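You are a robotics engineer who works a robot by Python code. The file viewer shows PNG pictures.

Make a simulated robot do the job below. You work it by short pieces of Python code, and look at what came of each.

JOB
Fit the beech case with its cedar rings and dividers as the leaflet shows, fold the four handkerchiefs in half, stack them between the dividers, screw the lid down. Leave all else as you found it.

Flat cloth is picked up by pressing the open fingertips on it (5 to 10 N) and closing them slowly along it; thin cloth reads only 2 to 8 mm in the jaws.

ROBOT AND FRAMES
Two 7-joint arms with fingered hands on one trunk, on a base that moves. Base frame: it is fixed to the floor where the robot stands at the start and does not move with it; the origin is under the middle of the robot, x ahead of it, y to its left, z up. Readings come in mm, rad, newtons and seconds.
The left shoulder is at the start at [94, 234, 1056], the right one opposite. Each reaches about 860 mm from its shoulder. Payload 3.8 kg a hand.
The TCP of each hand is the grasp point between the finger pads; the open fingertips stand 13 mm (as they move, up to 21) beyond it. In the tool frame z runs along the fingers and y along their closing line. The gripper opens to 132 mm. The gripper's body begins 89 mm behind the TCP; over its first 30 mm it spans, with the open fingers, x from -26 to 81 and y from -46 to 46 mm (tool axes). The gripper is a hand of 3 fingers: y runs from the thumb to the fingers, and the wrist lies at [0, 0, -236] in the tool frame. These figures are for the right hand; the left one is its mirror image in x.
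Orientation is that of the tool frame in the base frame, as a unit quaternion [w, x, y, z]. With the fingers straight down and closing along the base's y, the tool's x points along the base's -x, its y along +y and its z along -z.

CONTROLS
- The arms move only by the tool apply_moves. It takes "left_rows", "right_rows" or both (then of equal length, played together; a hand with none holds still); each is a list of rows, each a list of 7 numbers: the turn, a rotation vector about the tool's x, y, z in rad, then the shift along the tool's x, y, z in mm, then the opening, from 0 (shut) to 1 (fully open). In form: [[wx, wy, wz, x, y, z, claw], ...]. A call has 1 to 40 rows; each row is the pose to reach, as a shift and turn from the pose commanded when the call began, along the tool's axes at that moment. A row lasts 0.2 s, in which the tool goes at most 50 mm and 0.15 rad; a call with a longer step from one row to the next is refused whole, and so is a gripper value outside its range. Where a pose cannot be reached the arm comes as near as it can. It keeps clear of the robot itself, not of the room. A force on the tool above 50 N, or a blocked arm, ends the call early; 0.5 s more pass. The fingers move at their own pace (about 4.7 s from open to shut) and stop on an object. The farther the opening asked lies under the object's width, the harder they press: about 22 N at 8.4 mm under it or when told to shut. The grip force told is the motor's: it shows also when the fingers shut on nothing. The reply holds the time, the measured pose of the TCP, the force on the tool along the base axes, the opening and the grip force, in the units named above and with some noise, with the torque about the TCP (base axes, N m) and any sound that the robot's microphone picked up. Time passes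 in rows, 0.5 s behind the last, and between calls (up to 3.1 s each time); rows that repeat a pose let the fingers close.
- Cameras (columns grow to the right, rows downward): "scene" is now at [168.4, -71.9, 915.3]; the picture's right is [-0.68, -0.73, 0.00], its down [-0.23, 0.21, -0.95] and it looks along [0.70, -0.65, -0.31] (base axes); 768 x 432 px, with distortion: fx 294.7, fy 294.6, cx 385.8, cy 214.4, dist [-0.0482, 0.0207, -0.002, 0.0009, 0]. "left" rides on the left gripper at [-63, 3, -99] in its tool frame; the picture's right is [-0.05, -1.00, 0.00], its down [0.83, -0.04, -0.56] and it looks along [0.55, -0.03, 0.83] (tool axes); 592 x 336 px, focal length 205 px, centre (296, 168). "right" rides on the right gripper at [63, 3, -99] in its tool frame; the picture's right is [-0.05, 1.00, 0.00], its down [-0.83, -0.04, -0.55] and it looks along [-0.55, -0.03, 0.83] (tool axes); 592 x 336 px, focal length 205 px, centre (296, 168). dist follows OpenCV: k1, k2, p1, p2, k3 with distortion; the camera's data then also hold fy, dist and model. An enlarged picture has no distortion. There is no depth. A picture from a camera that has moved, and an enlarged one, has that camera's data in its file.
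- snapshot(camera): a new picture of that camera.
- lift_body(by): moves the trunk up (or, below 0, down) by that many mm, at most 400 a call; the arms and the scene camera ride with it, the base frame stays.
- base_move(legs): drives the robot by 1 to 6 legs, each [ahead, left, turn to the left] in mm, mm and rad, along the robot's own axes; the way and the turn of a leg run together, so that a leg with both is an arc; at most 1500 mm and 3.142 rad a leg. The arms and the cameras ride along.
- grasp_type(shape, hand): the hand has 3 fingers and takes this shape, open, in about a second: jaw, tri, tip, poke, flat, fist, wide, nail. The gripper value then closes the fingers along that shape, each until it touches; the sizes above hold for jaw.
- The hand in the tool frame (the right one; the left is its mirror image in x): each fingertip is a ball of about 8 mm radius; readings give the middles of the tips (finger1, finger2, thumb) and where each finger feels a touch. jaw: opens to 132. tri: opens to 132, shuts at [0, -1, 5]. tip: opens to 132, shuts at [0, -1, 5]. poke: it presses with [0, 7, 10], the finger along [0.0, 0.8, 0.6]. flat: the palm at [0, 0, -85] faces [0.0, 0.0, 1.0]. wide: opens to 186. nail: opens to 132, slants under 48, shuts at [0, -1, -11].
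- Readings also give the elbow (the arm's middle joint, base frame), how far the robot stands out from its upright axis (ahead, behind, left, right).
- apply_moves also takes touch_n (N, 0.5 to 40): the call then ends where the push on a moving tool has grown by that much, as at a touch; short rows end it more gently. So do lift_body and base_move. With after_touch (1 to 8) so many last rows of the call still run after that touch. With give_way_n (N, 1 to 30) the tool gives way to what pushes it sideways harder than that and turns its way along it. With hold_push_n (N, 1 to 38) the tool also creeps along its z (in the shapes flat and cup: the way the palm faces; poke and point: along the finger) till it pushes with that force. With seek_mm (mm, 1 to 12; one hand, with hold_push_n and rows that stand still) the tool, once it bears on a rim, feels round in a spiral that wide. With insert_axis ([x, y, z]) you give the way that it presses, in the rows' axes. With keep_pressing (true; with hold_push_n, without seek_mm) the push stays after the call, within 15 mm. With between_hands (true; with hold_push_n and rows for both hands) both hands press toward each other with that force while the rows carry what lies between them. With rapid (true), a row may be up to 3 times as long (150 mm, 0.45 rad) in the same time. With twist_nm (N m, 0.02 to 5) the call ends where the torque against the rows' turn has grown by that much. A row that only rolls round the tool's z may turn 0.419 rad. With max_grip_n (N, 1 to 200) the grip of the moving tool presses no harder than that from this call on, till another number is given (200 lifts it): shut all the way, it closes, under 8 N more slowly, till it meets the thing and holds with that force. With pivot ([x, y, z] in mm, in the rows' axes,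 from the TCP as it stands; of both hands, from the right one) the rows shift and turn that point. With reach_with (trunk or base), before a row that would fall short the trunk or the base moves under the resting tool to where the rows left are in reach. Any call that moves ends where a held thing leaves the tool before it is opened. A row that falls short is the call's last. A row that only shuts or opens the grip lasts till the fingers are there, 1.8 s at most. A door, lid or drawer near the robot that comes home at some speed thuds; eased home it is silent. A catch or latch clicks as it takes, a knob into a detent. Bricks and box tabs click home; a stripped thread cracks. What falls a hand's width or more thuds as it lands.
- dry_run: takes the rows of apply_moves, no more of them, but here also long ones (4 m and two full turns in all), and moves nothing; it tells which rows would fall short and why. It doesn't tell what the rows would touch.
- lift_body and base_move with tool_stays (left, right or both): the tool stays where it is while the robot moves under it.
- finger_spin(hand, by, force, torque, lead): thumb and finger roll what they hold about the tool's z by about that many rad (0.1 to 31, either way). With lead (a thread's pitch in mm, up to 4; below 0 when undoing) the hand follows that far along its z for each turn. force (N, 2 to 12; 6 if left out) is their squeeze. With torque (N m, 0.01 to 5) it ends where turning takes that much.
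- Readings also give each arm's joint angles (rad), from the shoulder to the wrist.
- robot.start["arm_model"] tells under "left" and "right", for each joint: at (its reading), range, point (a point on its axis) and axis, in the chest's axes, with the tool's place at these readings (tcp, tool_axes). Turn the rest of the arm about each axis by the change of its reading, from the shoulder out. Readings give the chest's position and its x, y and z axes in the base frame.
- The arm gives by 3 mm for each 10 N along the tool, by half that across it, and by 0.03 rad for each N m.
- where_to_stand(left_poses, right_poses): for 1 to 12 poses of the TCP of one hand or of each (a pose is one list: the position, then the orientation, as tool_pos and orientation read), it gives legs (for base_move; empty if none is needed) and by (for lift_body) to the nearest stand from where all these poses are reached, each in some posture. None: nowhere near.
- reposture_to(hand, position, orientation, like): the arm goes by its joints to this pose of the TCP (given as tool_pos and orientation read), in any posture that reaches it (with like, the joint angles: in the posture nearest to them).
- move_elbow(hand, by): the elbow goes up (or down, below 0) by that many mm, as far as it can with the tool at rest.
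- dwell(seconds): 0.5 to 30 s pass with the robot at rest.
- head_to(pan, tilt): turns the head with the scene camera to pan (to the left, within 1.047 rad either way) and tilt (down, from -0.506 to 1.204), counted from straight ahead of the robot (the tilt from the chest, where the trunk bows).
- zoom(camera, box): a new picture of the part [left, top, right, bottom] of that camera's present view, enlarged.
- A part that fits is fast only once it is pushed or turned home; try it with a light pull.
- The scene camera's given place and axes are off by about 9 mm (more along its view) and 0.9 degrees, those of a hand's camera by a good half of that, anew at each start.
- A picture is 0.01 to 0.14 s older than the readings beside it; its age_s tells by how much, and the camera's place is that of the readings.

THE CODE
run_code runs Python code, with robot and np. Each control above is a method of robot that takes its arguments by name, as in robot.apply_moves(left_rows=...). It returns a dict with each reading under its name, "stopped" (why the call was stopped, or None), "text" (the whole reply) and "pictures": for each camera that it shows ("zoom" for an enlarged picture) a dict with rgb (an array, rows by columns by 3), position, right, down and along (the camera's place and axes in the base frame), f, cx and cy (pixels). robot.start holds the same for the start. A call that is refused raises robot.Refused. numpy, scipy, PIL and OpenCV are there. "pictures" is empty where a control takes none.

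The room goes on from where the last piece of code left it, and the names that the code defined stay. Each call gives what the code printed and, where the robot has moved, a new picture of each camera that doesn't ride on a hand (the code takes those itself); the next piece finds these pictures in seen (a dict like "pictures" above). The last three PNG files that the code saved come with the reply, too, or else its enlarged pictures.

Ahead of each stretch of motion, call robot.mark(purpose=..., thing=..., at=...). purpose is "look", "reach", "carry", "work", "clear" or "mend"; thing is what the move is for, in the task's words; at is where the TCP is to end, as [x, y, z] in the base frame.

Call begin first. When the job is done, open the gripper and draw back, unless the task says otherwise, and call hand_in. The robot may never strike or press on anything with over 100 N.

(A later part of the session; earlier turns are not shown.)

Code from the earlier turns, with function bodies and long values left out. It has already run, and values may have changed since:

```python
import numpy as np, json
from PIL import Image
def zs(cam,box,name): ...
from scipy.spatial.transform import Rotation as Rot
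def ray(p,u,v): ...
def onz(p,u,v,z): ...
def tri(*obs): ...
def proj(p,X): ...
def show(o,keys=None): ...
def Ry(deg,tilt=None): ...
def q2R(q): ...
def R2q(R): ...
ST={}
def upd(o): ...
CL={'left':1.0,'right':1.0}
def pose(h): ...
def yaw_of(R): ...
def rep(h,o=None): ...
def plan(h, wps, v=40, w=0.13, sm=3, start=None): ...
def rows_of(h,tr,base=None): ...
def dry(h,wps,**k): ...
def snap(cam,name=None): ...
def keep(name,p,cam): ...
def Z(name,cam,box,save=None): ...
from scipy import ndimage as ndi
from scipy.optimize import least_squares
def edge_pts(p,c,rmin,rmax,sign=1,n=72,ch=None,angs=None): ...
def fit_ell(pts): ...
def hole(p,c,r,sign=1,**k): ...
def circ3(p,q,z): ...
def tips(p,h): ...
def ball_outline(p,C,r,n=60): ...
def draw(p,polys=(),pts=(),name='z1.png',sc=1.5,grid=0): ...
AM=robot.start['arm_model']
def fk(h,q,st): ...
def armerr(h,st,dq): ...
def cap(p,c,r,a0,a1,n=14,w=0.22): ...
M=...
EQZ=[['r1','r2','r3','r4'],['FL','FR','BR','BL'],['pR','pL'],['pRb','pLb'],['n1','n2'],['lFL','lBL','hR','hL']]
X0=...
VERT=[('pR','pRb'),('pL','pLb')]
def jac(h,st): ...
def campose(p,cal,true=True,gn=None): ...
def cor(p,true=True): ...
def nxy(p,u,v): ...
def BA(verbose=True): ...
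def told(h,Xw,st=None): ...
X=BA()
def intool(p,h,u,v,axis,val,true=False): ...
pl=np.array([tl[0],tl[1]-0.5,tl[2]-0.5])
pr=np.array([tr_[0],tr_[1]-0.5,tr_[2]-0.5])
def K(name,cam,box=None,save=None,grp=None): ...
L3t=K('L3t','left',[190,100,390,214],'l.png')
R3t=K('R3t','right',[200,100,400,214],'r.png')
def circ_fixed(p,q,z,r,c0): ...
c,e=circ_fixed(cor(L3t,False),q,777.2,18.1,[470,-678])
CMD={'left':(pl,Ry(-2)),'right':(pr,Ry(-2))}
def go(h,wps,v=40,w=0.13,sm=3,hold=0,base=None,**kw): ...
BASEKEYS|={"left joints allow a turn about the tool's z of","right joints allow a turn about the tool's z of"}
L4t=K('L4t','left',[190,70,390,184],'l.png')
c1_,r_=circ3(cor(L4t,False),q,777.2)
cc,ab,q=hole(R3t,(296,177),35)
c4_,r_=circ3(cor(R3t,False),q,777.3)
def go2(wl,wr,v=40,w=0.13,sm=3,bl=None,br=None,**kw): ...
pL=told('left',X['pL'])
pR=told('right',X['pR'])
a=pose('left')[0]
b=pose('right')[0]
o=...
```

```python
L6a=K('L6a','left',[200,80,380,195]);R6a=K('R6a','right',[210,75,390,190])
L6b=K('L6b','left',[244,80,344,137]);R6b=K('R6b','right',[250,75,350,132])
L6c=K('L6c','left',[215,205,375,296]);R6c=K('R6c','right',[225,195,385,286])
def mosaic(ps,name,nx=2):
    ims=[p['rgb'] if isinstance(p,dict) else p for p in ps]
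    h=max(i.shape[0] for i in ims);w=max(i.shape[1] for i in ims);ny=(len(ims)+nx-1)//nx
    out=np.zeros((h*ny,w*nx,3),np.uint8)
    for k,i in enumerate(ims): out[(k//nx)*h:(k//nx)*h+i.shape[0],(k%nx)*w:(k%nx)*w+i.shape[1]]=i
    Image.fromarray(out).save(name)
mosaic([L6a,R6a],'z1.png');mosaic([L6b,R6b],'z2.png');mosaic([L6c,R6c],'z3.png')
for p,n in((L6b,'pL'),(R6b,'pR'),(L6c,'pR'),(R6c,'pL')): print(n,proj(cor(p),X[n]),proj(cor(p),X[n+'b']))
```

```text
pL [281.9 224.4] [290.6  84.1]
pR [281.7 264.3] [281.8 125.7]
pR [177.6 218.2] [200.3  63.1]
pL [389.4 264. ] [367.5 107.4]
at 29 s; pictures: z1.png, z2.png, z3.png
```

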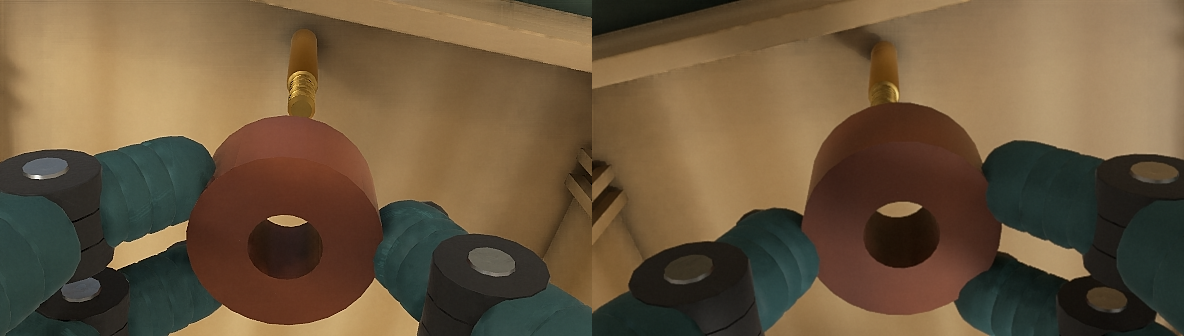

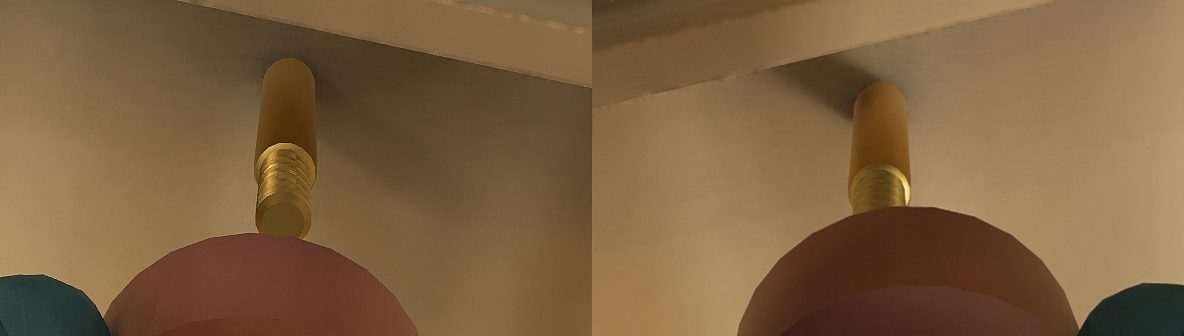

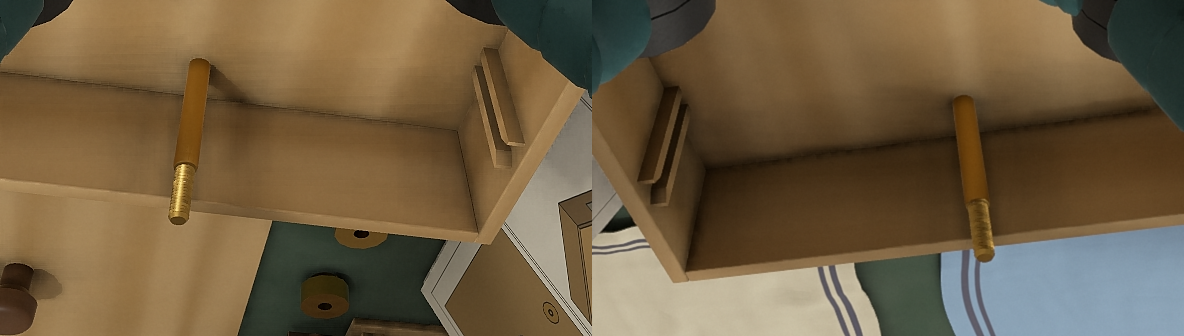

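```python
M+=[('pL','L6b',283,221,2),('pLb','L6b',289,82,3),('pLs','L6b',286,171,3),('pRb','R6b',289,108,3),('pRs','R6b',288,193,3),
('pR','L6c',178,220,1.5),('pRb','L6c',200,66,2.5),('BR','L6c',489,245,2),('pL','R6c',394,257,1.5),('pLb','R6c',371,102,2.5),('BL','R6c',81,282,2),
('FL','L6',120.5,37,1),('FR','R6',471.5,31,1),('BR','R6',146,108,1),('r2','L6',133.5,131,1),('r3','R6',474.5,101.5,1),('pLs','b1',321,214,3),('pRs','b2',427,203,3),('n2','L6c',325,306,2),('n1','L6c',361,233,2)]
X0['pLs']=[643,-716,822];X0['pRs']=[632,-933,822];EQZ.append(['pLs','pRs']);VERT+=[('pL','pLs'),('pR','pRs')]
X=BA()
def toolcam(p,h):
    q=cor(p,False);st=p['st'];P=np.array(st[h+'_tool_pos']);R=q2R(st[h+'_orientation'])
    q.update(position=R.T@(q['position']-P),right=R.T@q['right'],down=R.T@q['down'],along=R.T@q['along']);return q
def ringfit(p,h,ch,rh,co,ro,name=None,RO=18.1,RI=6.95,H=18.):
    q=toolcam(p,h);_,_,qi=hole(p,ch,rh)
    def model(x):
        n=np.array([x[3],x[4],1.]);n/=np.linalg.norm(n);a=np.cross([0,1,0],n);a/=np.linalg.norm(a);return x[:3],n,a,np.cross(n,a)
    def dist(x,pts,dz,r):
        c,n,a,b=model(x);c=c+n*dz;out=[]
        for u,v in pts:
            o,d=ray(q,u+.5,v+.5);P=o+d*((c-o)@n)/(d@n);out.append(np.linalg.norm(P-c)-r)
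        return np.array(out)
    x=least_squares(lambda x:np.r_[dist(x,qi,0,RI),x[3:]*30,(x[2]+1)*.1],[0,0,-1,0,0]).x
    def circ(x,dz,r,ts):
        c,n,a,b=model(x);return np.array([proj(q,c+n*dz+r*(np.cos(t)*a+np.sin(t)*b)) for t in ts])
    g=ndi.gaussian_filter(p['rgb'].astype(float),(.8,.8,0))
    def snap_edges(x,dz,r,ts,wd):
        P=circ(x,dz,r,ts);Q=circ(x,dz,r+.1,ts);out=[]
        for a,b in zip(P,Q):
            d=(b-a)/np.linalg.norm(b-a);s=np.arange(-wd,wd,.25);xs=a[0]-.5+s*d[0];ys=a[1]-.5+s*d[1]
            v=np.array([ndi.map_coordinates(g[...,k],[ys,xs],order=1,mode='nearest') for k in range(3)]);gr=np.linalg.norm(np.gradient(v,axis=1),axis=0);i=np.argmax(gr)
            if gr[i]>0.6: out.append((xs[i],ys[i]))
        return np.array(out)
    t0=np.pi if h=='left' else 0.
    for wd in (10,5,3):
        qo=snap_edges(x,0,RO,np.linspace(0,2*np.pi,48),wd);qb=snap_edges(x,H,RO,t0+np.linspace(-.9,.9,16),wd+3)
        s=least_squares(lambda x:np.r_[dist(x,qi,0,RI),dist(x,qo,0,RO),dist(x,qb,H,RO),x[3:]*1],x,loss='soft_l1',f_scale=.2);x=s.x
    if name:
        ts=np.linspace(0,2*np.pi,60);draw(p,[circ(x,0,RO,ts),circ(x,0,RI,ts),circ(x,H,RO,t0+np.linspace(-1.2,1.2,30)),circ(x,H,RI,t0+np.pi+np.linspace(-1,1,20))],name=name)
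    c,n,_,_=model(x);print(h,'ring top',c,'tilt deg',np.degrees(n[:2]),'bottom',c+n*H);return c,n
cl,nl=ringfit(L6a,'left',(285,246),34,None,None,'z1.png');cr,nr=ringfit(R6a,'right',(310,234),35,None,None,'z2.png')
for h,p,n in(('left',L6b,'pL'),('right',R6b,'pR')):
    P,R=pose(h);print(h,'post told',told(h,X[n]),'in tool',R.T@(told(h,X[n])-P))
print(onz(cor(L6b,False),283,221,told('left',X['pL'])[2]),onz(cor(L6b,False),286,171,told('left',X['pLs'])[2]),onz(cor(R6b,False),288,193,told('right',X['pRs'])[2]),onz(cor(R6b,False),289,108,told('right',X['pRb'])[2]))
```

```text
cost 166.9 423
scene [-1.04, 0.18, 0.16] [ 0.5  1.7 -0.7] sd [0.14, 0.13, 0.12] [1.3 1.5 1.2]
left [-0.0, 0.07, 0.12] [ 3.5 -0.8  3.7] sd [0.19, 0.19, 0.16] [0.5 0.5 0.6]
right [0.21, -0.54, -0.06] [-0.5  0.2  6.5] sd [0.15, 0.16, 0.15] [0.5 0.4 0.5]
qleft [0.01, -0.28, 0.09, 0.07, 0.05, -0.1, 0.03]
qright [0.19, -0.09, 0.01, 0.05, -0.09, 0.08, 0.18]
rad [7.8 9. ]
BL [ 785.6 -693.3  820.5] [1.7 1.5 1.3]
BR [ 770.6 -969.8  820.5] [1.6 1.2 1.3]
FL [ 504.6 -679.5  820.5] [1.  1.  1.3]
FR [ 490.5 -955.2  820.5] [1.1 0.9 1.3]
hL [  543.  -1022.2   765.7] [1.7 1.4 1.3]
hR [  533.3 -1239.1   765.7] [1.6 1.5 1.3]
lBL [ 681.2 -999.9  765.7] [2.5 1.5 1.3]
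lFL [ 404.3 -986.7  765.7] [1.2 1.  1.3]
n1 [  731.5 -1049.5   772.9] [1.7 1.2 1.6]
n2 [  724.3 -1130.    772.9] [1.8 1.4 1.6]
pL [ 643.3 -715.5  843.1] [1.  1.  1.3]
pLb [ 643.3 -715.5  766.6] [1.  1.  1.5]
pLs [ 643.3 -715.5  820.7] [1.  1.  1.5]
pR [ 632.4 -933.4  843.1] [1.1 0.9 1.3]
pRb [ 632.4 -933.4  766.6] [1.1 0.9 1.5]
pRs [ 632.4 -933.4  820.7] [1.1 0.9 1.5]
r1 [ 468.2 -706.9  777.7] [1.  0.9 1.2]
r1b [ 471.5 -676.7  777.7] [1.1 1.1 1.2]
r2 [ 458.6 -784.4  777.7] [1.  0.8 1.2]
r3 [ 447.  -876.1  777.7] [1.1 0.8 1.2]
r4 [ 455.3 -947.7  777.7] [1.1 0.8 1.2]
[('FL', 'a2', array([-0.4,  1.2])), ('FR', 'z2', array([0.6, 1. ])), ('n1', 'c1', array([ 2., -1.])), ('hR', 'c1', array([-0.5, -0.9])), ('FR', 'R3t', array([-0.5, 31. ])), ('L2t', 1, array([0.7, 0.9, 0.4])), ('L2t', 2, array([0.5, 1. , 0.2])), ('L0', 2, array([-0.7, -0.6,  0.9])), ('R0', 0, array([ 0.2, -0.9, -0.5])), ('R0', 2, array([ 0.2, -0.6, -1.2]))]
left ring top [-1.6  1.4 -2.8] tilt deg [-0.6 -0.2] bottom [-1.8  1.3 15.2]
right ring top [ 5.5  3.2 -0. ] tilt deg [ 1.9 -1.2] bottom [ 6.1  2.8 17.9]
left post told [ 644.7 -711.3  843.5] in tool [-1.2 -0.4 70.4]
right post told [ 631.6 -934.6  841.4] in tool [ 0.8 -0.7 72.5]
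[ 644.8 -711.1  843.5] [ 644.9 -711.1  821.1] [ 630.6 -935.7  819. ] [ 630.2 -935.7  764.9]
at 29 s; pictures: z1.png, z2.png
```

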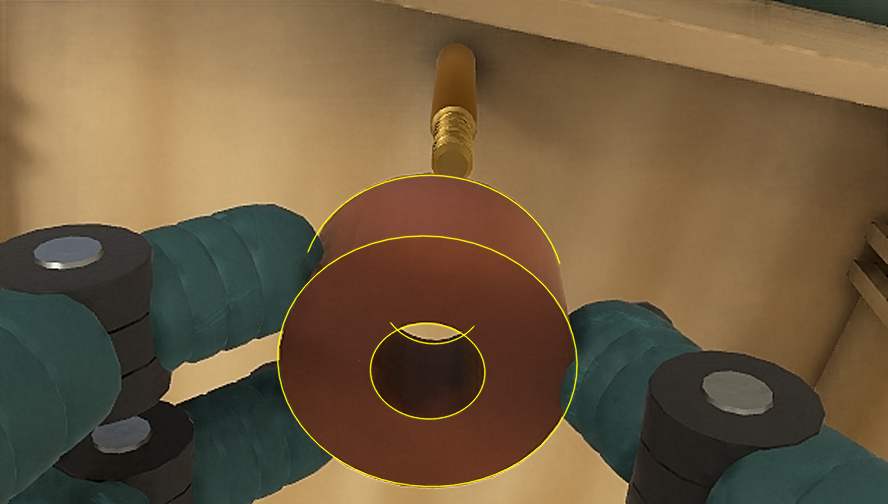

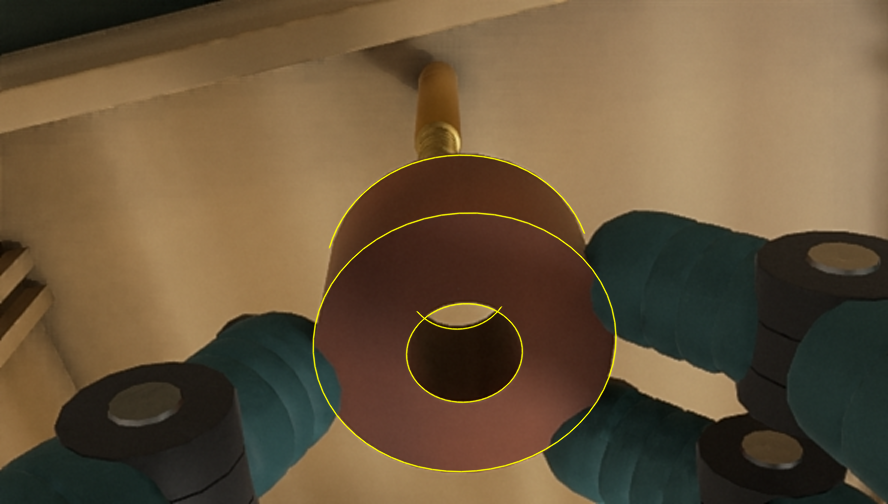

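```python
M=[m for m in M if not(m[0]=='FR' and m[1]=='R3t')]
X=BA(False)
cl,nl=ringfit(L6a,'left',(285,246),34,None,None);cr,nr=ringfit(R6a,'right',(310,234),35,None,None)
PL=(onz(cor(L6b,False),283,221,told('left',X['pL'])[2])+onz(cor(L6b,False),286,171,told('left',X['pLs'])[2]))/2
PR=onz(cor(R6b,False),288,193,told('right',X['pRs'])[2])
print(PL,told('left',X['pL']),PR,told('right',X['pR']))
PL[2]=told('left',X['pL'])[2];PR[2]=told('right',X['pR'])[2]
gl=PL-Ry(96)@(cl+nl*14);gr=PR-Ry(78)@(cr+nr*14);print(gl,gr)
robot.mark(purpose='carry',thing='cedar rings onto the posts',at=[gl[0],gl[1],785])
o=go2([dict(p=gl+[0,0,28],R=Ry(96),v=18),dict(p=gl+[0,0,10],v=10)],[dict(p=gr+[0,0,28],R=Ry(78),v=18),dict(p=gr+[0,0,10],v=10)],sm=2)
L7=K('L7','left',[200,80,380,195]);R7=K('R7','right',[210,75,390,190]);mosaic([L7,R7],'z1.png')
S7a=K('S7a','scene',[280,170,360,260]);S7b=K('S7b','scene',[425,165,505,255]);mosaic([S7a,S7b],'z2.png')
```

```text
cost 36.0 421
scene [-0.99, 0.17, 0.18] [ 0.7  1.2 -0.6] sd [0.13, 0.13, 0.12] [1.3 1.5 1.2]
left [0.01, 0.07, 0.1] [ 3.5 -0.7  3.7] sd [0.19, 0.19, 0.16] [0.5 0.5 0.6]
right [0.17, -0.52, -0.09] [-0.5  0.2  6.7] sd [0.15, 0.16, 0.15] [0.5 0.4 0.5]
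qleft [0.06, -0.29, 0.12, 0.09, 0.06, -0.09, 0.03]
qright [0.23, -0.1, 0.03, -0.02, -0.08, 0.08, 0.14]
rad [7.8 9. ]
left ring top [-1.6  1.4 -2.8] tilt deg [-0.6 -0.2] bottom [-1.8  1.3 15.2]
right ring top [5.4 3.2 0.1] tilt deg [ 1.9 -1.1] bottom [ 6.   2.9 18.1]
[ 644.8 -710.9  832.7] [ 644.7 -711.1  843.9] [ 630.6 -935.8  819.6] [ 631.3 -934.6  842. ]
[ 646.3 -712.6  855.1] [ 634.7 -930.6  856. ]
left t 30.7 p [ 647.  -712.6  865.8] yaw 95.7 z [0.004, 0.004, -1.0] open 29.0 grip 15.2 F [0.1, -0.2, 0.1] T [0.01, 0.02, 0.01] stop None
right t 30.7 p [ 634.4 -931.   866. ] yaw 78.1 z [0.003, -0.003, -1.0] open 29.4 grip 10.4 F [0.1, 0.0, -0.1] T [0.01, 0.02, 0.01] stop None
    {'left_touch': [[-9.3, 16.3, 5.3], [8.3, 16.1, 5.8], [0.9, -15.5, 3.2]], 'right_touch': [[10.0, 17.5, 4.9], [-6.8, 14.5, 3.5], [1.7, -15.5, 3.8]]}
at 31 s; pictures: scene, z1.png, z2.png
```

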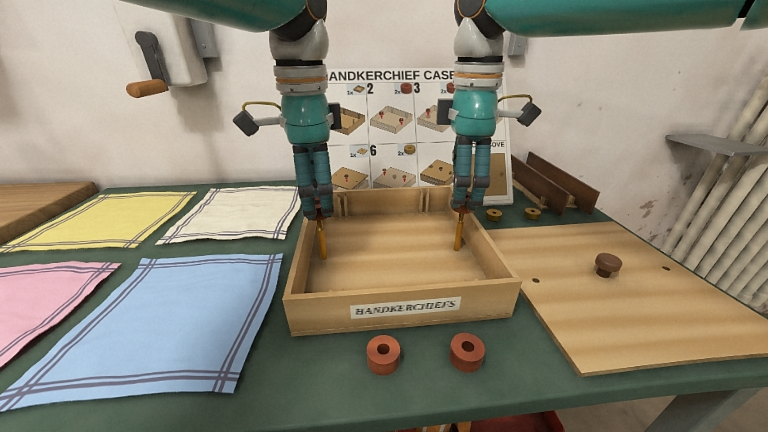

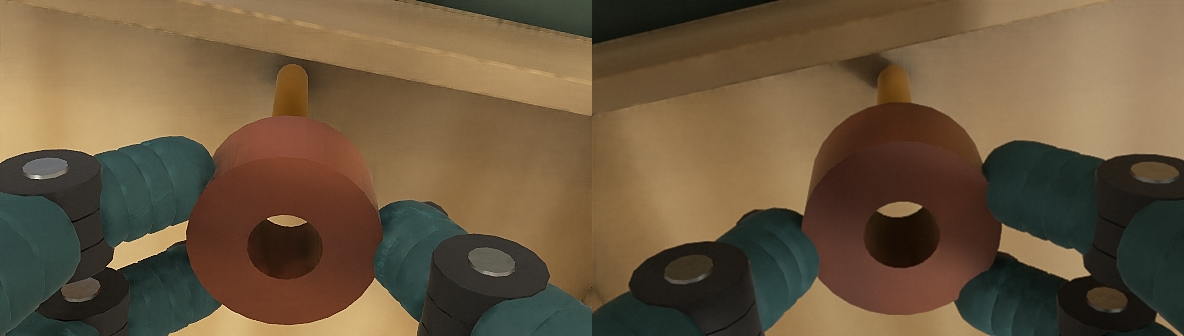

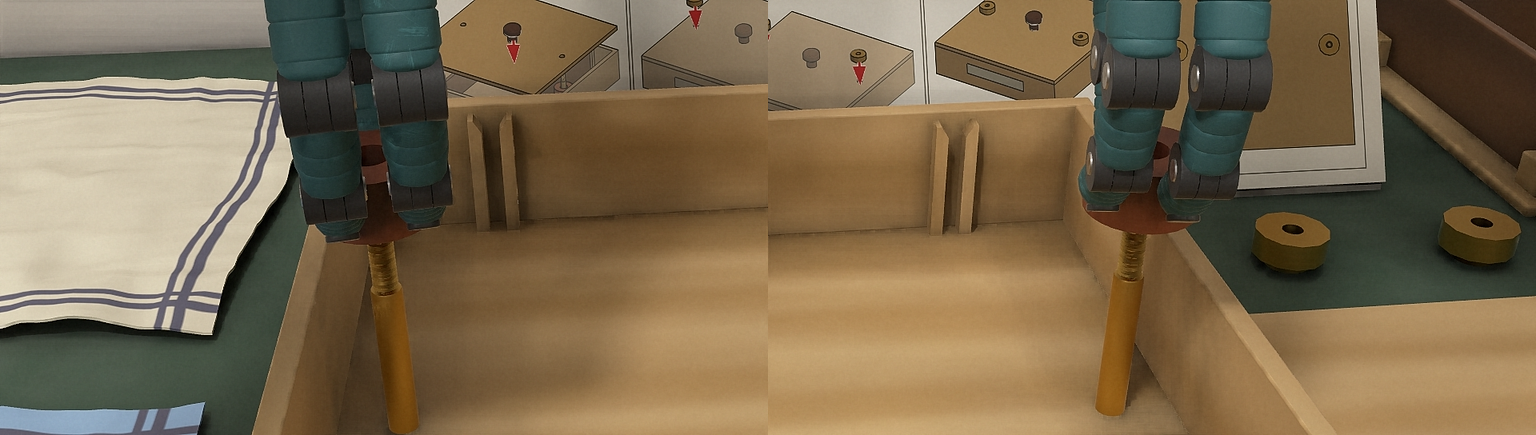

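```python
robot.mark(purpose='carry',thing='cedar rings onto the posts',at=[gl[0],gl[1],783])
o=go2([dict(p=[gl[0],gl[1],783],R=Ry(96),v=5)],[dict(p=[gr[0],gr[1],784],R=Ry(78),v=5)],sm=1,touch_n=5)
L8=K('L8','left',[200,60,380,195]);R8=K('R8','right',[210,55,390,190]);mosaic([L8,R8],'z1.png')
S8a=K('S8a','scene',[280,190,360,280]);S8b=K('S8b','scene',[425,185,505,275]);mosaic([S8a,S8b],'z2.png')
```

```text
left t 33.8 p [ 644.7 -712.1  809.2] yaw 96.2 z [0.003, 0.003, -1.0] open 29.0 grip 14.9 F [0.1, -0.1, -0.1] T [0.01, 0.03, 0.0] stop None
right t 33.8 p [ 635.1 -930.1  806.2] yaw 78.1 z [0.003, -0.003, -1.0] open 29.4 grip 10.8 F [-0.3, -0.1, 0.0] T [0.02, -0.05, 0.01] stop None
    {'left_touch': [[-9.0, 17.1, 4.9], [7.8, 16.2, 4.6], [0.7, -15.9, 3.2]], 'left hand out of reach, approached as far as the arm can': 'row 13 (row 13: the arm is stretched; short by 5.0 mm and 0.0 rad)', 'right_touch': [[10.6, 17.9, 5.5], [-7.2, 14.2, 3.6], [2.2, -16.1, 3.2]]}
at 34 s; pictures: scene, z1.png, z2.png
```

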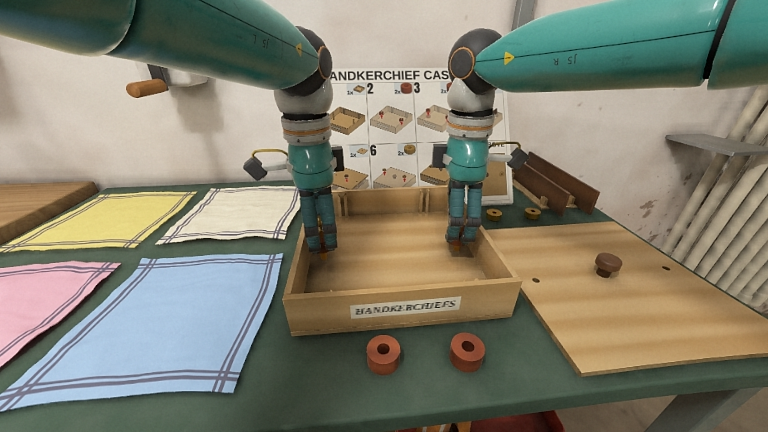

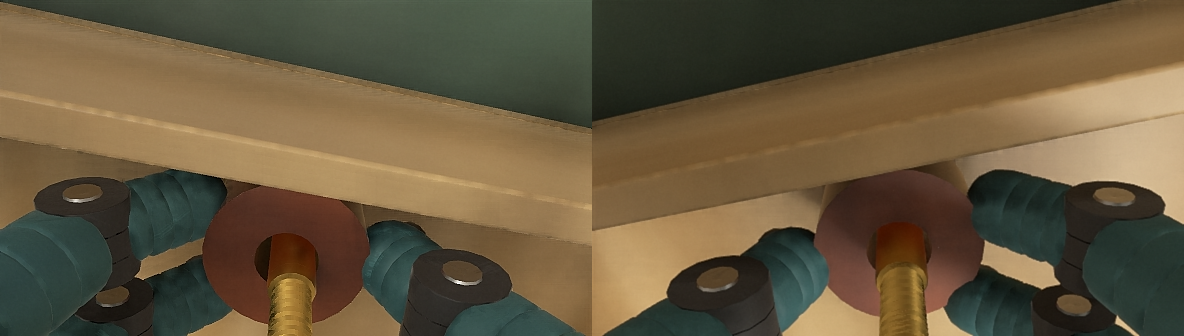

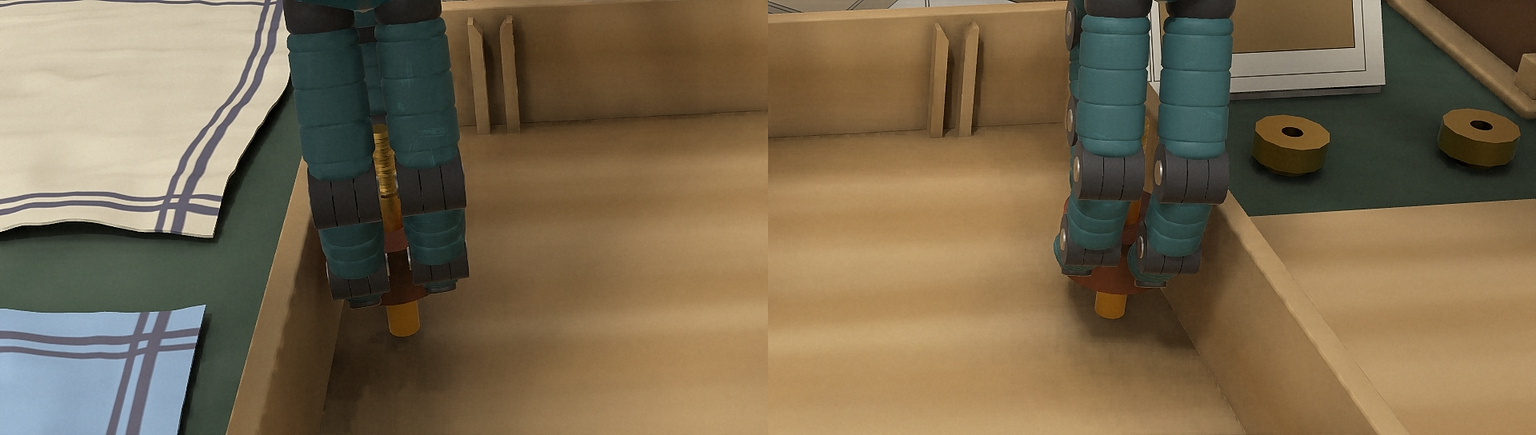

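```python
o=upd(robot.lift_body(by=-22,touch_n=4));rep('left');rep('right',o);show(o,['joint a','chest'])
L9=K('L9','left',[200,60,380,195]);R9=K('R9','right',[210,55,390,190]);mosaic([L9,R9],'z1.png')
```

```text
left t 34.8 p [ 645.  -712.2  806.1] yaw 96.2 z [-0.003, -0.0, -1.0] open 29.0 grip 14.9 F [0.2, -0.1, -0.2] T [0.0, 0.05, 0.0] stop None
right t 34.8 p [ 634.8 -930.4  802.8] yaw 78.2 z [-0.001, 0.002, -1.0] open 29.4 grip 10.3 F [-0.2, 0.1, -0.6] T [0.0, -0.03, 0.01] stop None
    {'left_touch': [[-9.3, 17.6, 5.0], [8.4, 16.3, 5.0], [0.9, -15.8, 3.2]], 'left hand out of reach, approached as far as the arm can': 'row 1', 'right_touch': [[10.1, 17.3, 5.8], [-7.3, 15.1, 4.2], [1.9, -15.8, 4.1]]}
left_joint angles [1.562, -0.04, -1.297, 0.042, -1.621, 1.328, 0.483]
right_joint angles [1.272, 0.59, -1.072, 0.951, -1.868, 1.436, 0.782]
chest position [37.2, -740.7, 1179.8]
chest axes [[0.9893, 0.0, -0.1456], [0.0, 1.0, 0.0], [0.1456, 0.0001, 0.9893]]
at 35 s; pictures: scene, z1.png
```

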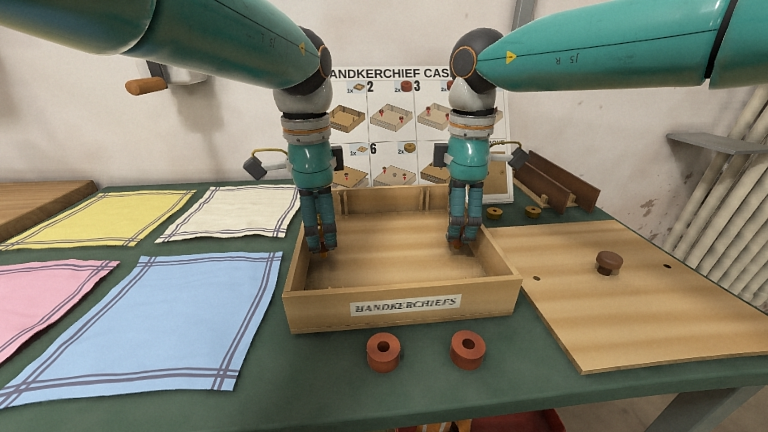

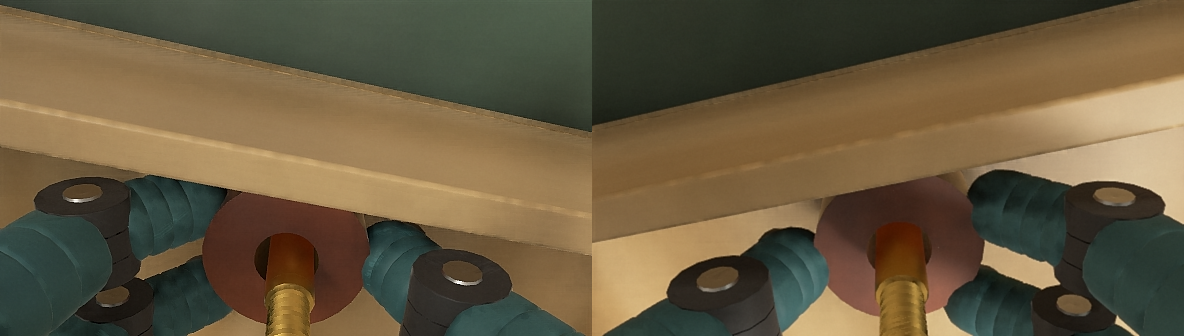

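```python
robot.mark(purpose='clear',thing='cedar rings',at=[645,-712,875])
o=upd(robot.apply_moves(left_rows=[[0,0,0,0,0,0,40/132]],right_rows=[[0,0,0,0,0,0,40/132]]));CL['left']=CL['right']=40/132;rep('left');rep('right',o)
a=pose('left')[0];b=pose('right')[0]
r2=told('left',X['r2']);r3=told('right',X['r3'])
robot.mark(purpose='reach',thing='second pair of cedar rings',at=[r2[0],r2[1],870])
o=go2([dict(p=a+[0,0,85],v=22),dict(p=[r2[0]-60,r2[1]+30,875],R=Ry(-2),o=46)],[dict(p=b+[0,0,88],v=22),dict(p=[r3[0]-55,r3[1]-85,885],R=Ry(-2),o=46)])
o=upd(robot.base_move(legs=[[60,-30,0]]));rep('left');rep('right',o);show(o,['robot','joint a','chest'])
L10=K('L10','left',None,'l.png');R10=K('R10','right',None,'r.png')
```

```text
left t 36.1 p [ 645.5 -712.1  806.4] yaw 96.2 z [0.0, -0.0, -1.0] open 39.5 grip 0.2 F [0.1, 0.0, 0.0] T [-0.02, 0.02, 0.0] stop None
right t 36.1 p [ 635.  -930.3  802.8] yaw 78.2 z [-0.001, 0.002, -1.0] open 39.5 grip 0.0 F [-0.3, 0.0, 0.1] T [0.02, -0.04, 0.01] stop None
    {'left_mean force': [0.13, -0.02, 0.03], 'right_mean force': [-0.18, 0.03, -0.05]}
left t 37.2 p [ 647.  -713.   819.6] yaw 96.2 z [-0.009, 0.002, -1.0] open 40.2 grip 0.0 F [0.1, 0.1, -0.1] T [-0.03, 0.01, 0.0] stop None
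right t 37.2 p [ 634.9 -930.6  835.3] yaw 78.2 z [-0.001, 0.002, -1.0] open 39.9 grip 0.0 F [-0.1, 0.2, -0.1] T [-0.02, -0.01, 0.0] stop None
    {'left hand out of reach, approached as far as the arm can': 'row 3 (row 3: joint 4 at its end (1 is at the shoulder); short by 17.0 mm and 0.0 rad)'}
left t 42.2 p [ 708.4 -742.7  819.4] yaw 96.2 z [-0.009, 0.002, -1.0] open 39.9 grip 0.2 F [0.0, 0.0, -0.1] T [-0.02, 0.01, 0.0] stop None
right t 42.2 p [ 696.4 -959.7  835.4] yaw 78.2 z [-0.003, 0.003, -1.0] open 40.2 grip 0.1 F [-0.3, 0.1, 0.1] T [-0.01, -0.04, 0.01] stop None
left_joint angles [1.585, -0.033, -1.278, 0.045, -1.632, 1.36, 0.487]
right_joint angles [1.307, 0.632, -1.058, 1.018, -1.845, 1.496, 0.813]
robot x, y, heading [114.0, -773.2, 0.005]
chest position [99.2, -770.6, 1179.6]
chest axes [[0.989, 0.0001, -0.148], [-0.0001, 1.0, 0.0001], [0.148, -0.0001, 0.989]]
at 42 s; pictures: scene, l.png, r.png
```

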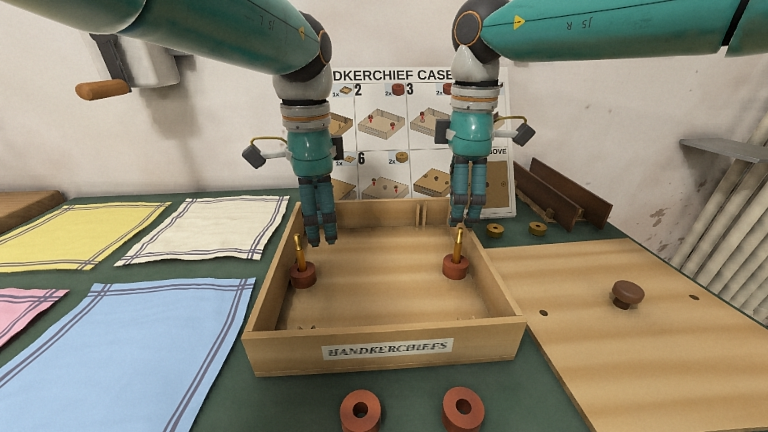

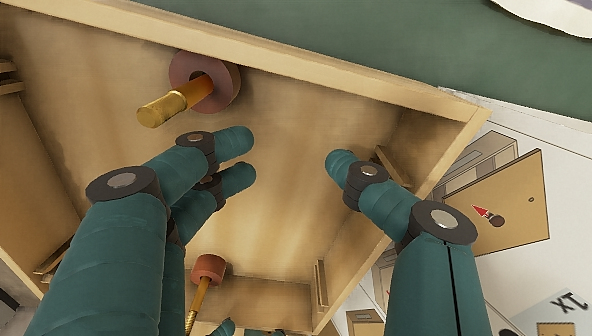

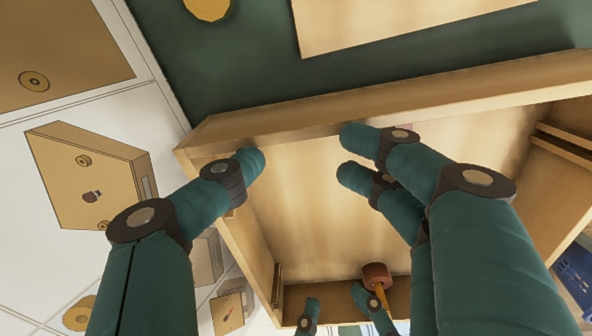

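```python
print(o['text'])
S10=K('S10','scene')
S10a=K('S10a','scene',[230,190,540,385],'z1.png')
q=cor(S10a)
draw(S10a,pts=[proj(q,X[n]) for n in('FL','FR','BL','BR','pL','pR','pLb','pRb','hL','n1','n2')],name='z1.png',sc=1.5)
q=cor(S10)
draw(S10,pts=[proj(q,X[n]) for n in('FL','FR','BL','BR','pL','pR','r2','r3','hL','hR','n1','n2')],name='z2.png',sc=1.5)
```

```text
t: 42.2
left_tool_pos: [708.4, -742.7, 819.4]
left_orientation: [0.002, 0.744, -0.668, -0.004]
left_wrist_force: [0.0, 0.0, -0.1]
left_wrist_torque: [-0.02, 0.01, 0.0]
left_opening: 39.9
left_gripper_force: 0.2
left_shape: jaw
left_fingertips: [[-11.3, 26.6, 4.9], [12.4, 28.0, 4.5], [-0.4, -29.2, 3.9]]
left_joint angles: [1.585, -0.033, -1.278, 0.045, -1.632, 1.36, 0.487]
left_elbow: [429.8, -663.9, 1122.9]
right_tool_pos: [696.4, -959.7, 835.4]
right_orientation: [0.0, -0.631, 0.776, 0.002]
right_wrist_force: [-0.3, 0.1, 0.1]
right_wrist_torque: [-0.01, -0.04, 0.01]
right_opening: 40.2
right_gripper_force: 0.1
right_shape: jaw
right_fingertips: [[10.8, 28.1, 5.1], [-12.0, 28.5, 5.0], [0.1, -29.2, 3.7]]
right_joint angles: [1.307, 0.632, -1.058, 1.018, -1.845, 1.496, 0.813]
right_elbow: [437.0, -1105.9, 1102.8]
trunk travel left (down, up): [-476.0, 5.0]
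robot x, y, heading: [114.0, -773.2, 0.005]
stands out: [670.0, 280.0, 320.0, 410.0]
chest position: [99.2, -770.6, 1179.6]
chest axes: [[0.989, 0.0001, -0.148], [-0.0001, 1.0, 0.0001], [0.148, -0.0001, 0.989]]
head pan, tilt: [-0.15, 0.499]
at 42 s; pictures: z1.png, z2.png
```

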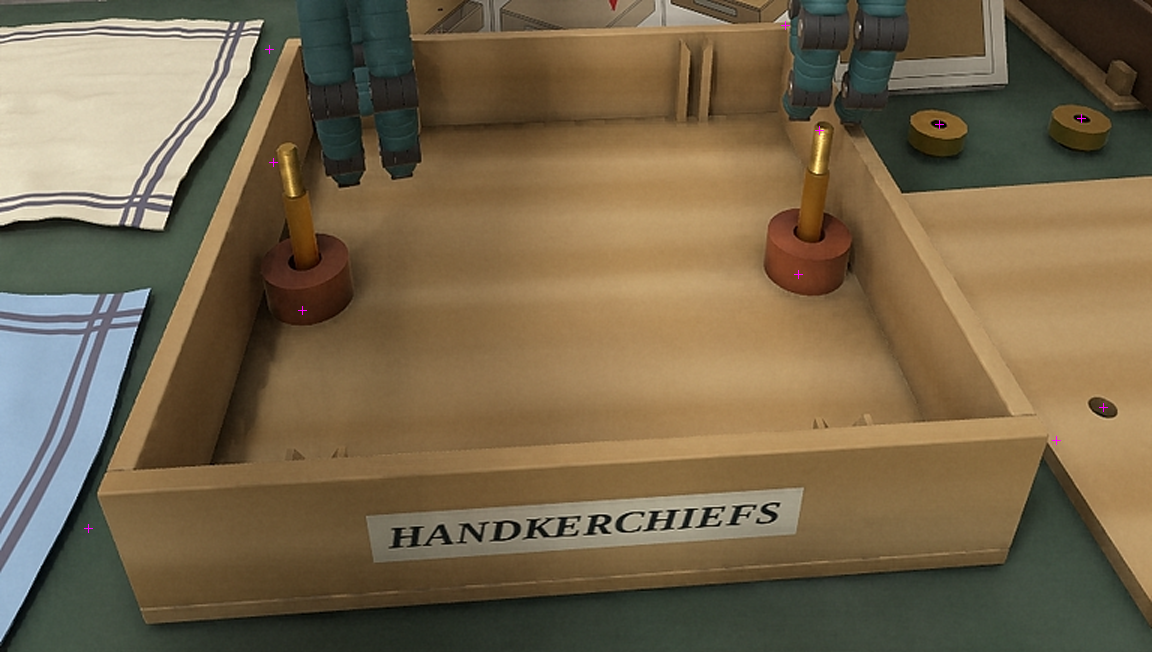

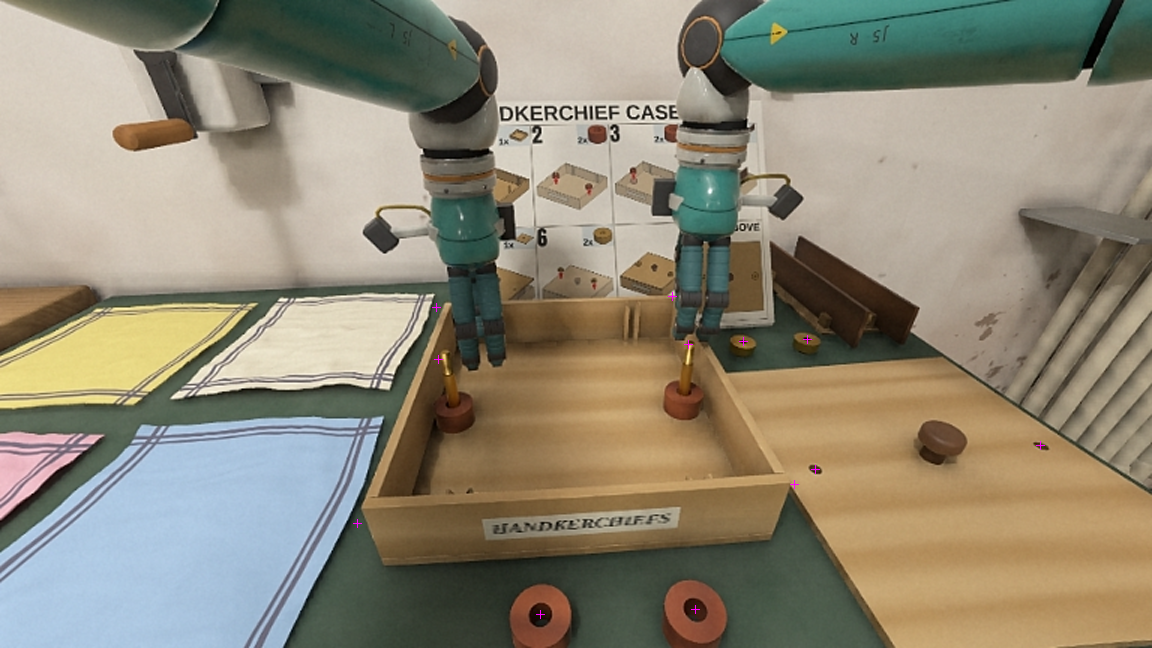

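```python
class Halt(Exception): pass
def ok(o):
    bad=[k for k in o if 'out of reach' in k]
    if o['stopped'] is not None or bad: raise Halt(str(o['stopped'])+str([(k,o[k]) for k in bad]))
    return o
for n,uv in dict(FL=(98/1.5,492/1.5),FR=(1047/1.5,436/1.5),BL=(285/1.5,39/1.5)).items(): print(n,onz(cor(S10a),*uv,X['FL'][2]),X[n])
for n,uv in dict(pL=(288/1.5,147/1.5),pR=(824/1.5,126/1.5)).items(): print(n,onz(cor(S10a),*uv,X['pL'][2]),X[n])
a=pose('left')[0]
dry('left',[dict(p=a+[0,0,70],v=22)])
dry('left',[dict(p=a+[-8,-12,20],v=12),dict(p=a+[-20,-20,70],v=22),dict(p=[460,-781,875],R=Ry(-2))])
dry('left',[dict(p=a+[0,0,70],v=8)])
```

```text
FL [ 516.8 -679.1  822. ] [ 504.9 -679.9  822. ]
FR [ 493.2 -953.9  822. ] [ 491.3 -955.7  822. ]
BL [ 795.7 -700.6  822. ] [ 785.1 -693.8  821.9]
pL [ 653.7 -720.1  844.1] [ 643.3 -715.8  844.1]
pR [ 635.4 -936.6  844.1] [ 632.4 -933.4  844.1]
7 left hand would fall short: row 3, 4, 5, 6, 7 (row 3: joint 4 at its end (1 is at the shoulder); short by 8.0 mm and 0.0 rad; another posture of the arm reaches the last pose; with reach_with the robot looks for a place from which the rows are in reach)
left fingertips at the last pose, as now bent (base frame): [[680.0, -734.0, 885.0], [681.0, -758.0, 885.0], [737.0, -740.0, 886.0]]
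21 left hand would fall short: row 3, 4, 5, 6, 7, 8, 9, 10, 11, 12, 13, 14, 15, 16, 17, 18, 19, 20, 21 (row 3: joint 4 at its end (1 is at the shoulder); short by 11.0 mm and 0.0 rad; another posture of the arm reaches the last pose; with reach_with the robot looks for a place from which the rows are in reach)
left fingertips at the last pose, as now bent (base frame): [[473.0, -755.0, 870.0], [449.0, -753.0, 870.0], [459.0, -810.0, 871.0]]
12 left hand would fall short: row 5, 6, 7, 8, 9, 10, 11, 12 (row 5: joint 4 at its end (1 is at the shoulder); short by 9.0 mm and 0.0 rad; another posture of the arm reaches the last pose; with reach_with the robot looks for a place from which the rows are in reach)
left fingertips at the last pose, as now bent (base frame): [[680.0, -734.0, 885.0], [681.0, -758.0, 885.0], [737.0, -740.0, 886.0]]
at 42 s; pictures: scene
```

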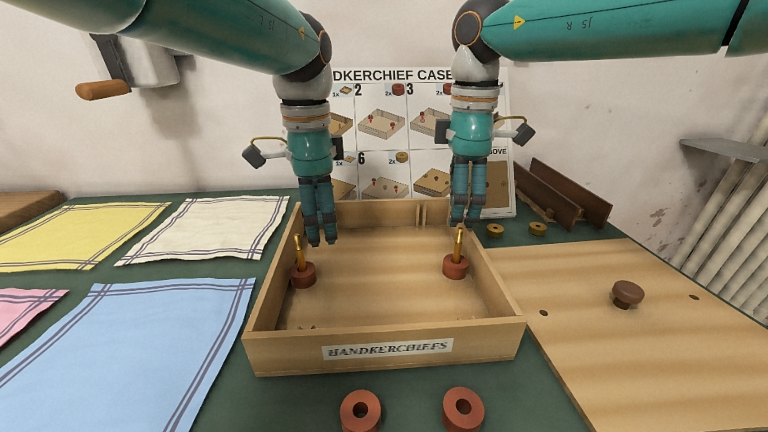

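```python
def ik(h,p,R,q0,st=None,wreg=0.02):
    st=st or ST;rg=np.array(AM[h]['range']);q0=np.clip(np.array(q0,float),rg[:,0]+1e-3,rg[:,1]-1e-3)
    def f(q):
        P,Rq,_,_=fk(h,q,st);return np.r_[(P-p),200*Rot.from_matrix(Rq@R.T).as_rotvec(),wreg*(q-q0)*10]
    s=least_squares(f,q0,bounds=(rg[:,0],rg[:,1]));return s.x,np.linalg.norm(s.fun[:6])
q=np.array(ST['left_joint angles'])
for j4 in (0.035,0.1,0.2,0.3,0.4,0.5,0.6):
    qq=q.copy();qq[3]=j4;P,Rq,pts,_=fk('left',qq,ST);print(j4,round(np.linalg.norm(pts[5]-pts[1]),1),end='; ')
print(fk('left',q,ST)[2][[1,5]])
for dx in (8,12,16): dry('left',[dict(p=a+[dx*.5,-3,30],v=15),dict(p=a+[dx,-6,66],v=15)])
tgt=np.array([460,-781,875.]);q1,e=ik('left',tgt,Ry(-2),[1.485,0.632,-1.372,1.721,-1.698,1.436,-0.209]);print(np.round(q1,2).tolist(),e)
q0,e=ik('left',a+[12,-6,66],pose('left')[1],q);print(np.round(q0,2).tolist(),e)
for f in np.linspace(0,1,9):
    P,Rq,_,_=fk('left',q0*(1-f)+q1*f,ST);print(P,round(yaw_of(Rq)),np.round(Rq[:,2],2).tolist())
```

```text
0.035 621.0; 0.1 622.2; 0.2 622.9; 0.3 621.9; 0.4 619.5; 0.5 615.4; 0.6 609.9; [[ 142.1 -533.8 1193.2]
 [ 710.6 -742.8 1055.5]]
8 every row is in reach
left fingertips at the last pose, as now bent (base frame): [[688.0, -740.0, 881.0], [689.0, -764.0, 881.0], [745.0, -746.0, 882.0]]
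8 every row is in reach
left fingertips at the last pose, as now bent (base frame): [[692.0, -740.0, 881.0], [693.0, -764.0, 881.0], [749.0, -746.0, 882.0]]
8 left hand would fall short: row 6, 7, 8 (row 6: the arm is stretched; short by 12.0 mm and 0.0 rad; the last pose is in reach with the trunk moved by -100.0 mm; with reach_with the robot looks for a place from which the rows are in reach)
left fingertips at the last pose, as now bent (base frame): [[696.0, -740.0, 881.0], [697.0, -764.0, 881.0], [753.0, -746.0, 882.0]]
[1.51, 0.54, -1.38, 1.89, -1.74, 1.47, 0.06] 0.0001168860576796175
[1.68, 0.06, -1.31, 0.19, -1.58, 1.46, 0.56] 0.1479428546326059
[ 720.3 -748.7  885.4] 96 [-0.01, 0.0, -1.0]
[ 707.9 -767.8  882.5] 84 [-0.01, 0.01, -1.0]
[ 688.8 -783.6  879.6] 72 [-0.01, 0.02, -1.0]
[ 663.4 -795.5  877. ] 59 [-0.0, 0.02, -1.0]
[ 632.1 -802.9  874.7] 47 [0.0, 0.03, -1.0]
[ 595.4 -805.4  873.1] 35 [0.01, 0.02, -1.0]
[ 554.  -802.8  872.3] 22 [0.01, 0.02, -1.0]
[ 508.6 -794.7  872.8] 10 [0.01, 0.01, -1.0]
[ 460. -781.  875.] -2 [-0.0, -0.0, -1.0]
at 42 s; pictures: scene
```

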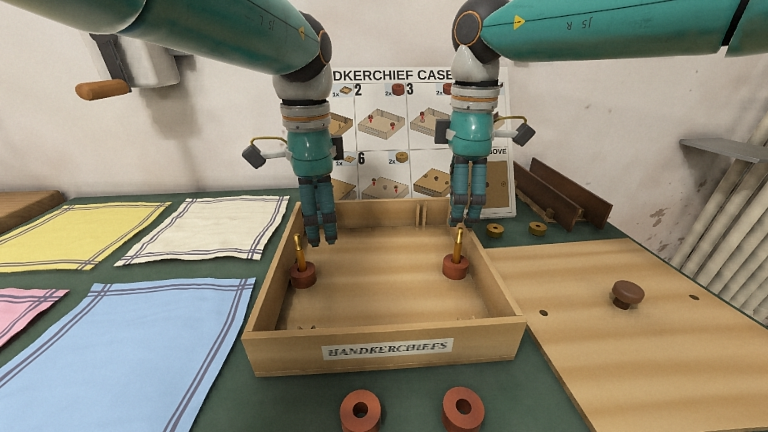

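```python
b=pose('right')[0]
robot.mark(purpose='mend',thing='hands out of the beech case',at=(a+[10,-6,66]).tolist())
o=ok(go2([dict(p=a+[5,-3,30],v=15,o=46),dict(p=a+[10,-6,66],v=15)],[dict(p=b+[0,0,58],v=20,o=46),dict(p=[455,-990,885],R=Ry(-2))]))
r2=told('left',X['r2'])
robot.mark(purpose='reach',thing='cedar ring',at=[r2[0],r2[1],875])
o=ok(upd(robot.reposture_to(hand='left',position=[float(r2[0]),float(r2[1]-.5),875.],orientation=R2q(Ry(-2)),like=q1.tolist())));rep('left',o);show(o,['joint a'])
L11=K('L11','left',[200,50,400,164],'l.png')
```

```text
left t 46.1 p [ 717.5 -748.   885.6] yaw 96.3 z [-0.009, 0.002, -1.0] open 45.8 grip 0.1 F [0.1, 0.0, -0.2] T [0.0, 0.02, -0.01] stop None
right t 46.1 p [ 454.1 -989.2  885.6] yaw -1.9 z [-0.0, -0.002, -1.0] open 45.8 grip 0.1 F [-0.4, 0.0, 0.0] T [0.01, -0.07, 0.0] stop None
left t 49.7 p [ 460.2 -781.2  874.3] yaw -1.9 z [0.006, -0.004, -1.0] open 45.8 grip 0.0 F [0.1, 0.1, 0.1] T [-0.02, 0.02, 0.0] stop None
left_joint angles [1.508, 0.538, -1.375, 1.895, -1.751, 1.473, 0.059]
right_joint angles [0.932, 1.121, -0.834, 2.238, -1.817, 1.676, 2.829]
at 50 s; pictures: scene, l.png
```

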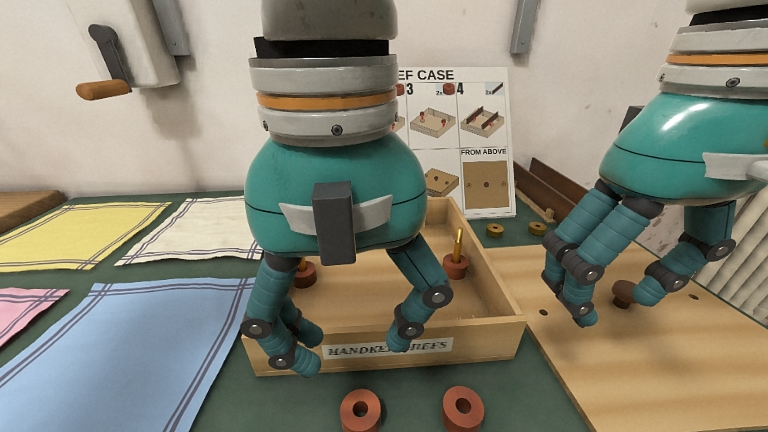

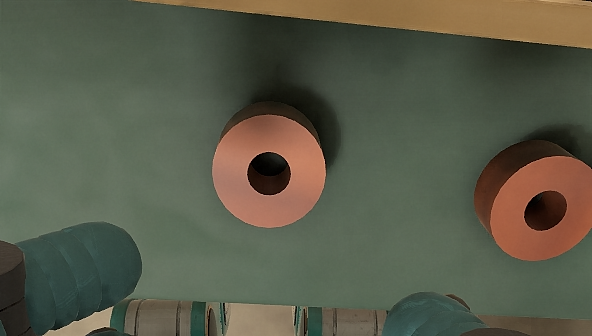

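```python
cc,ab,q=hole(L11,(269,174),22);c2_,r_=circ3(cor(L11,False),q,told('left',X['r2'])[2]);print(c2_,r_,told('left',X['r2']))
M.append(('r2','L11',cc[0]+.5,cc[1]+.5,1.))
cc,ab,q=hole(L11,(545,210),21);M.append(('r3','L11',cc[0]+.5,cc[1]+.5,1.))
def grip(h,mm,n=2,**kw):
    o=upd(robot.apply_moves(**{h+'_rows':[[0,0,0,0,0,0,mm/132]]*n},**kw));CL[h]=mm/132;rep(h,o);return o
def pick_ring(h,pt,nm):
    t=told(h,X[pt]);robot.mark(purpose='reach',thing='cedar ring',at=[t[0],t[1],t[2]-0.5])
    ok(go(h,[dict(p=[t[0],t[1]-.5,t[2]+27],R=Ry(-2),v=25)],sm=2))
    p=K(nm,h,[195,70,395,184],'l.png');t=told(h,X[pt]);uv=proj(cor(p,False),t)
    cc,ab,q=hole(p,uv,28);c,r=circ3(cor(p,False),q,t[2]);print('seen',c,r,'expected',t)
    if np.linalg.norm(c-t[:2])>3 or abs(r-6.95)>0.4: raise Halt('ring not where expected')
    M.append((pt,nm,cc[0]+.5,cc[1]+.5,1.))
    ok(go(h,[dict(p=[c[0],c[1]-.5,t[2]-.3],R=Ry(-2),v=10)],sm=1,touch_n=6))
    grip(h,22,max_grip_n=15)
pick_ring('left','r2','L12')
```

```text
[ 461.3 -780.8] 6.924885614550604 [ 461.1 -781.2  777.6]
left t 51.0 p [ 460.6 -781.8  805. ] yaw -1.9 z [-0.006, -0.002, -1.0] open 45.8 grip 0.1 F [-0.1, 0.0, 0.1] T [-0.02, 0.0, 0.0] stop None
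seen [ 461.1 -781.2] 6.9721410803036274 expected [ 460.9 -781.2  777.4]
left t 52.6 p [ 461.6 -781.6  776.8] yaw -2.1 z [-0.006, 0.006, -1.0] open 45.8 grip 0.0 F [-0.2, 0.0, 0.2] T [-0.02, -0.04, 0.0] stop None
left t 54.0 p [ 461.5 -781.5  777.1] yaw -2.1 z [-0.006, 0.006, -1.0] open 29.4 grip 15.0 F [-0.2, 0.0, 0.0] T [-0.01, -0.03, 0.0] stop None
    {'left_mean force': [-0.07, 0.05, 0.13], 'left_touch': [[-9.1, 16.0, 4.8], [8.8, 16.4, 4.8], [0.6, -16.0, 2.9]], 'right_mean force': [-0.48, 0.0, -0.24]}
at 54 s; pictures: scene, l.png
```

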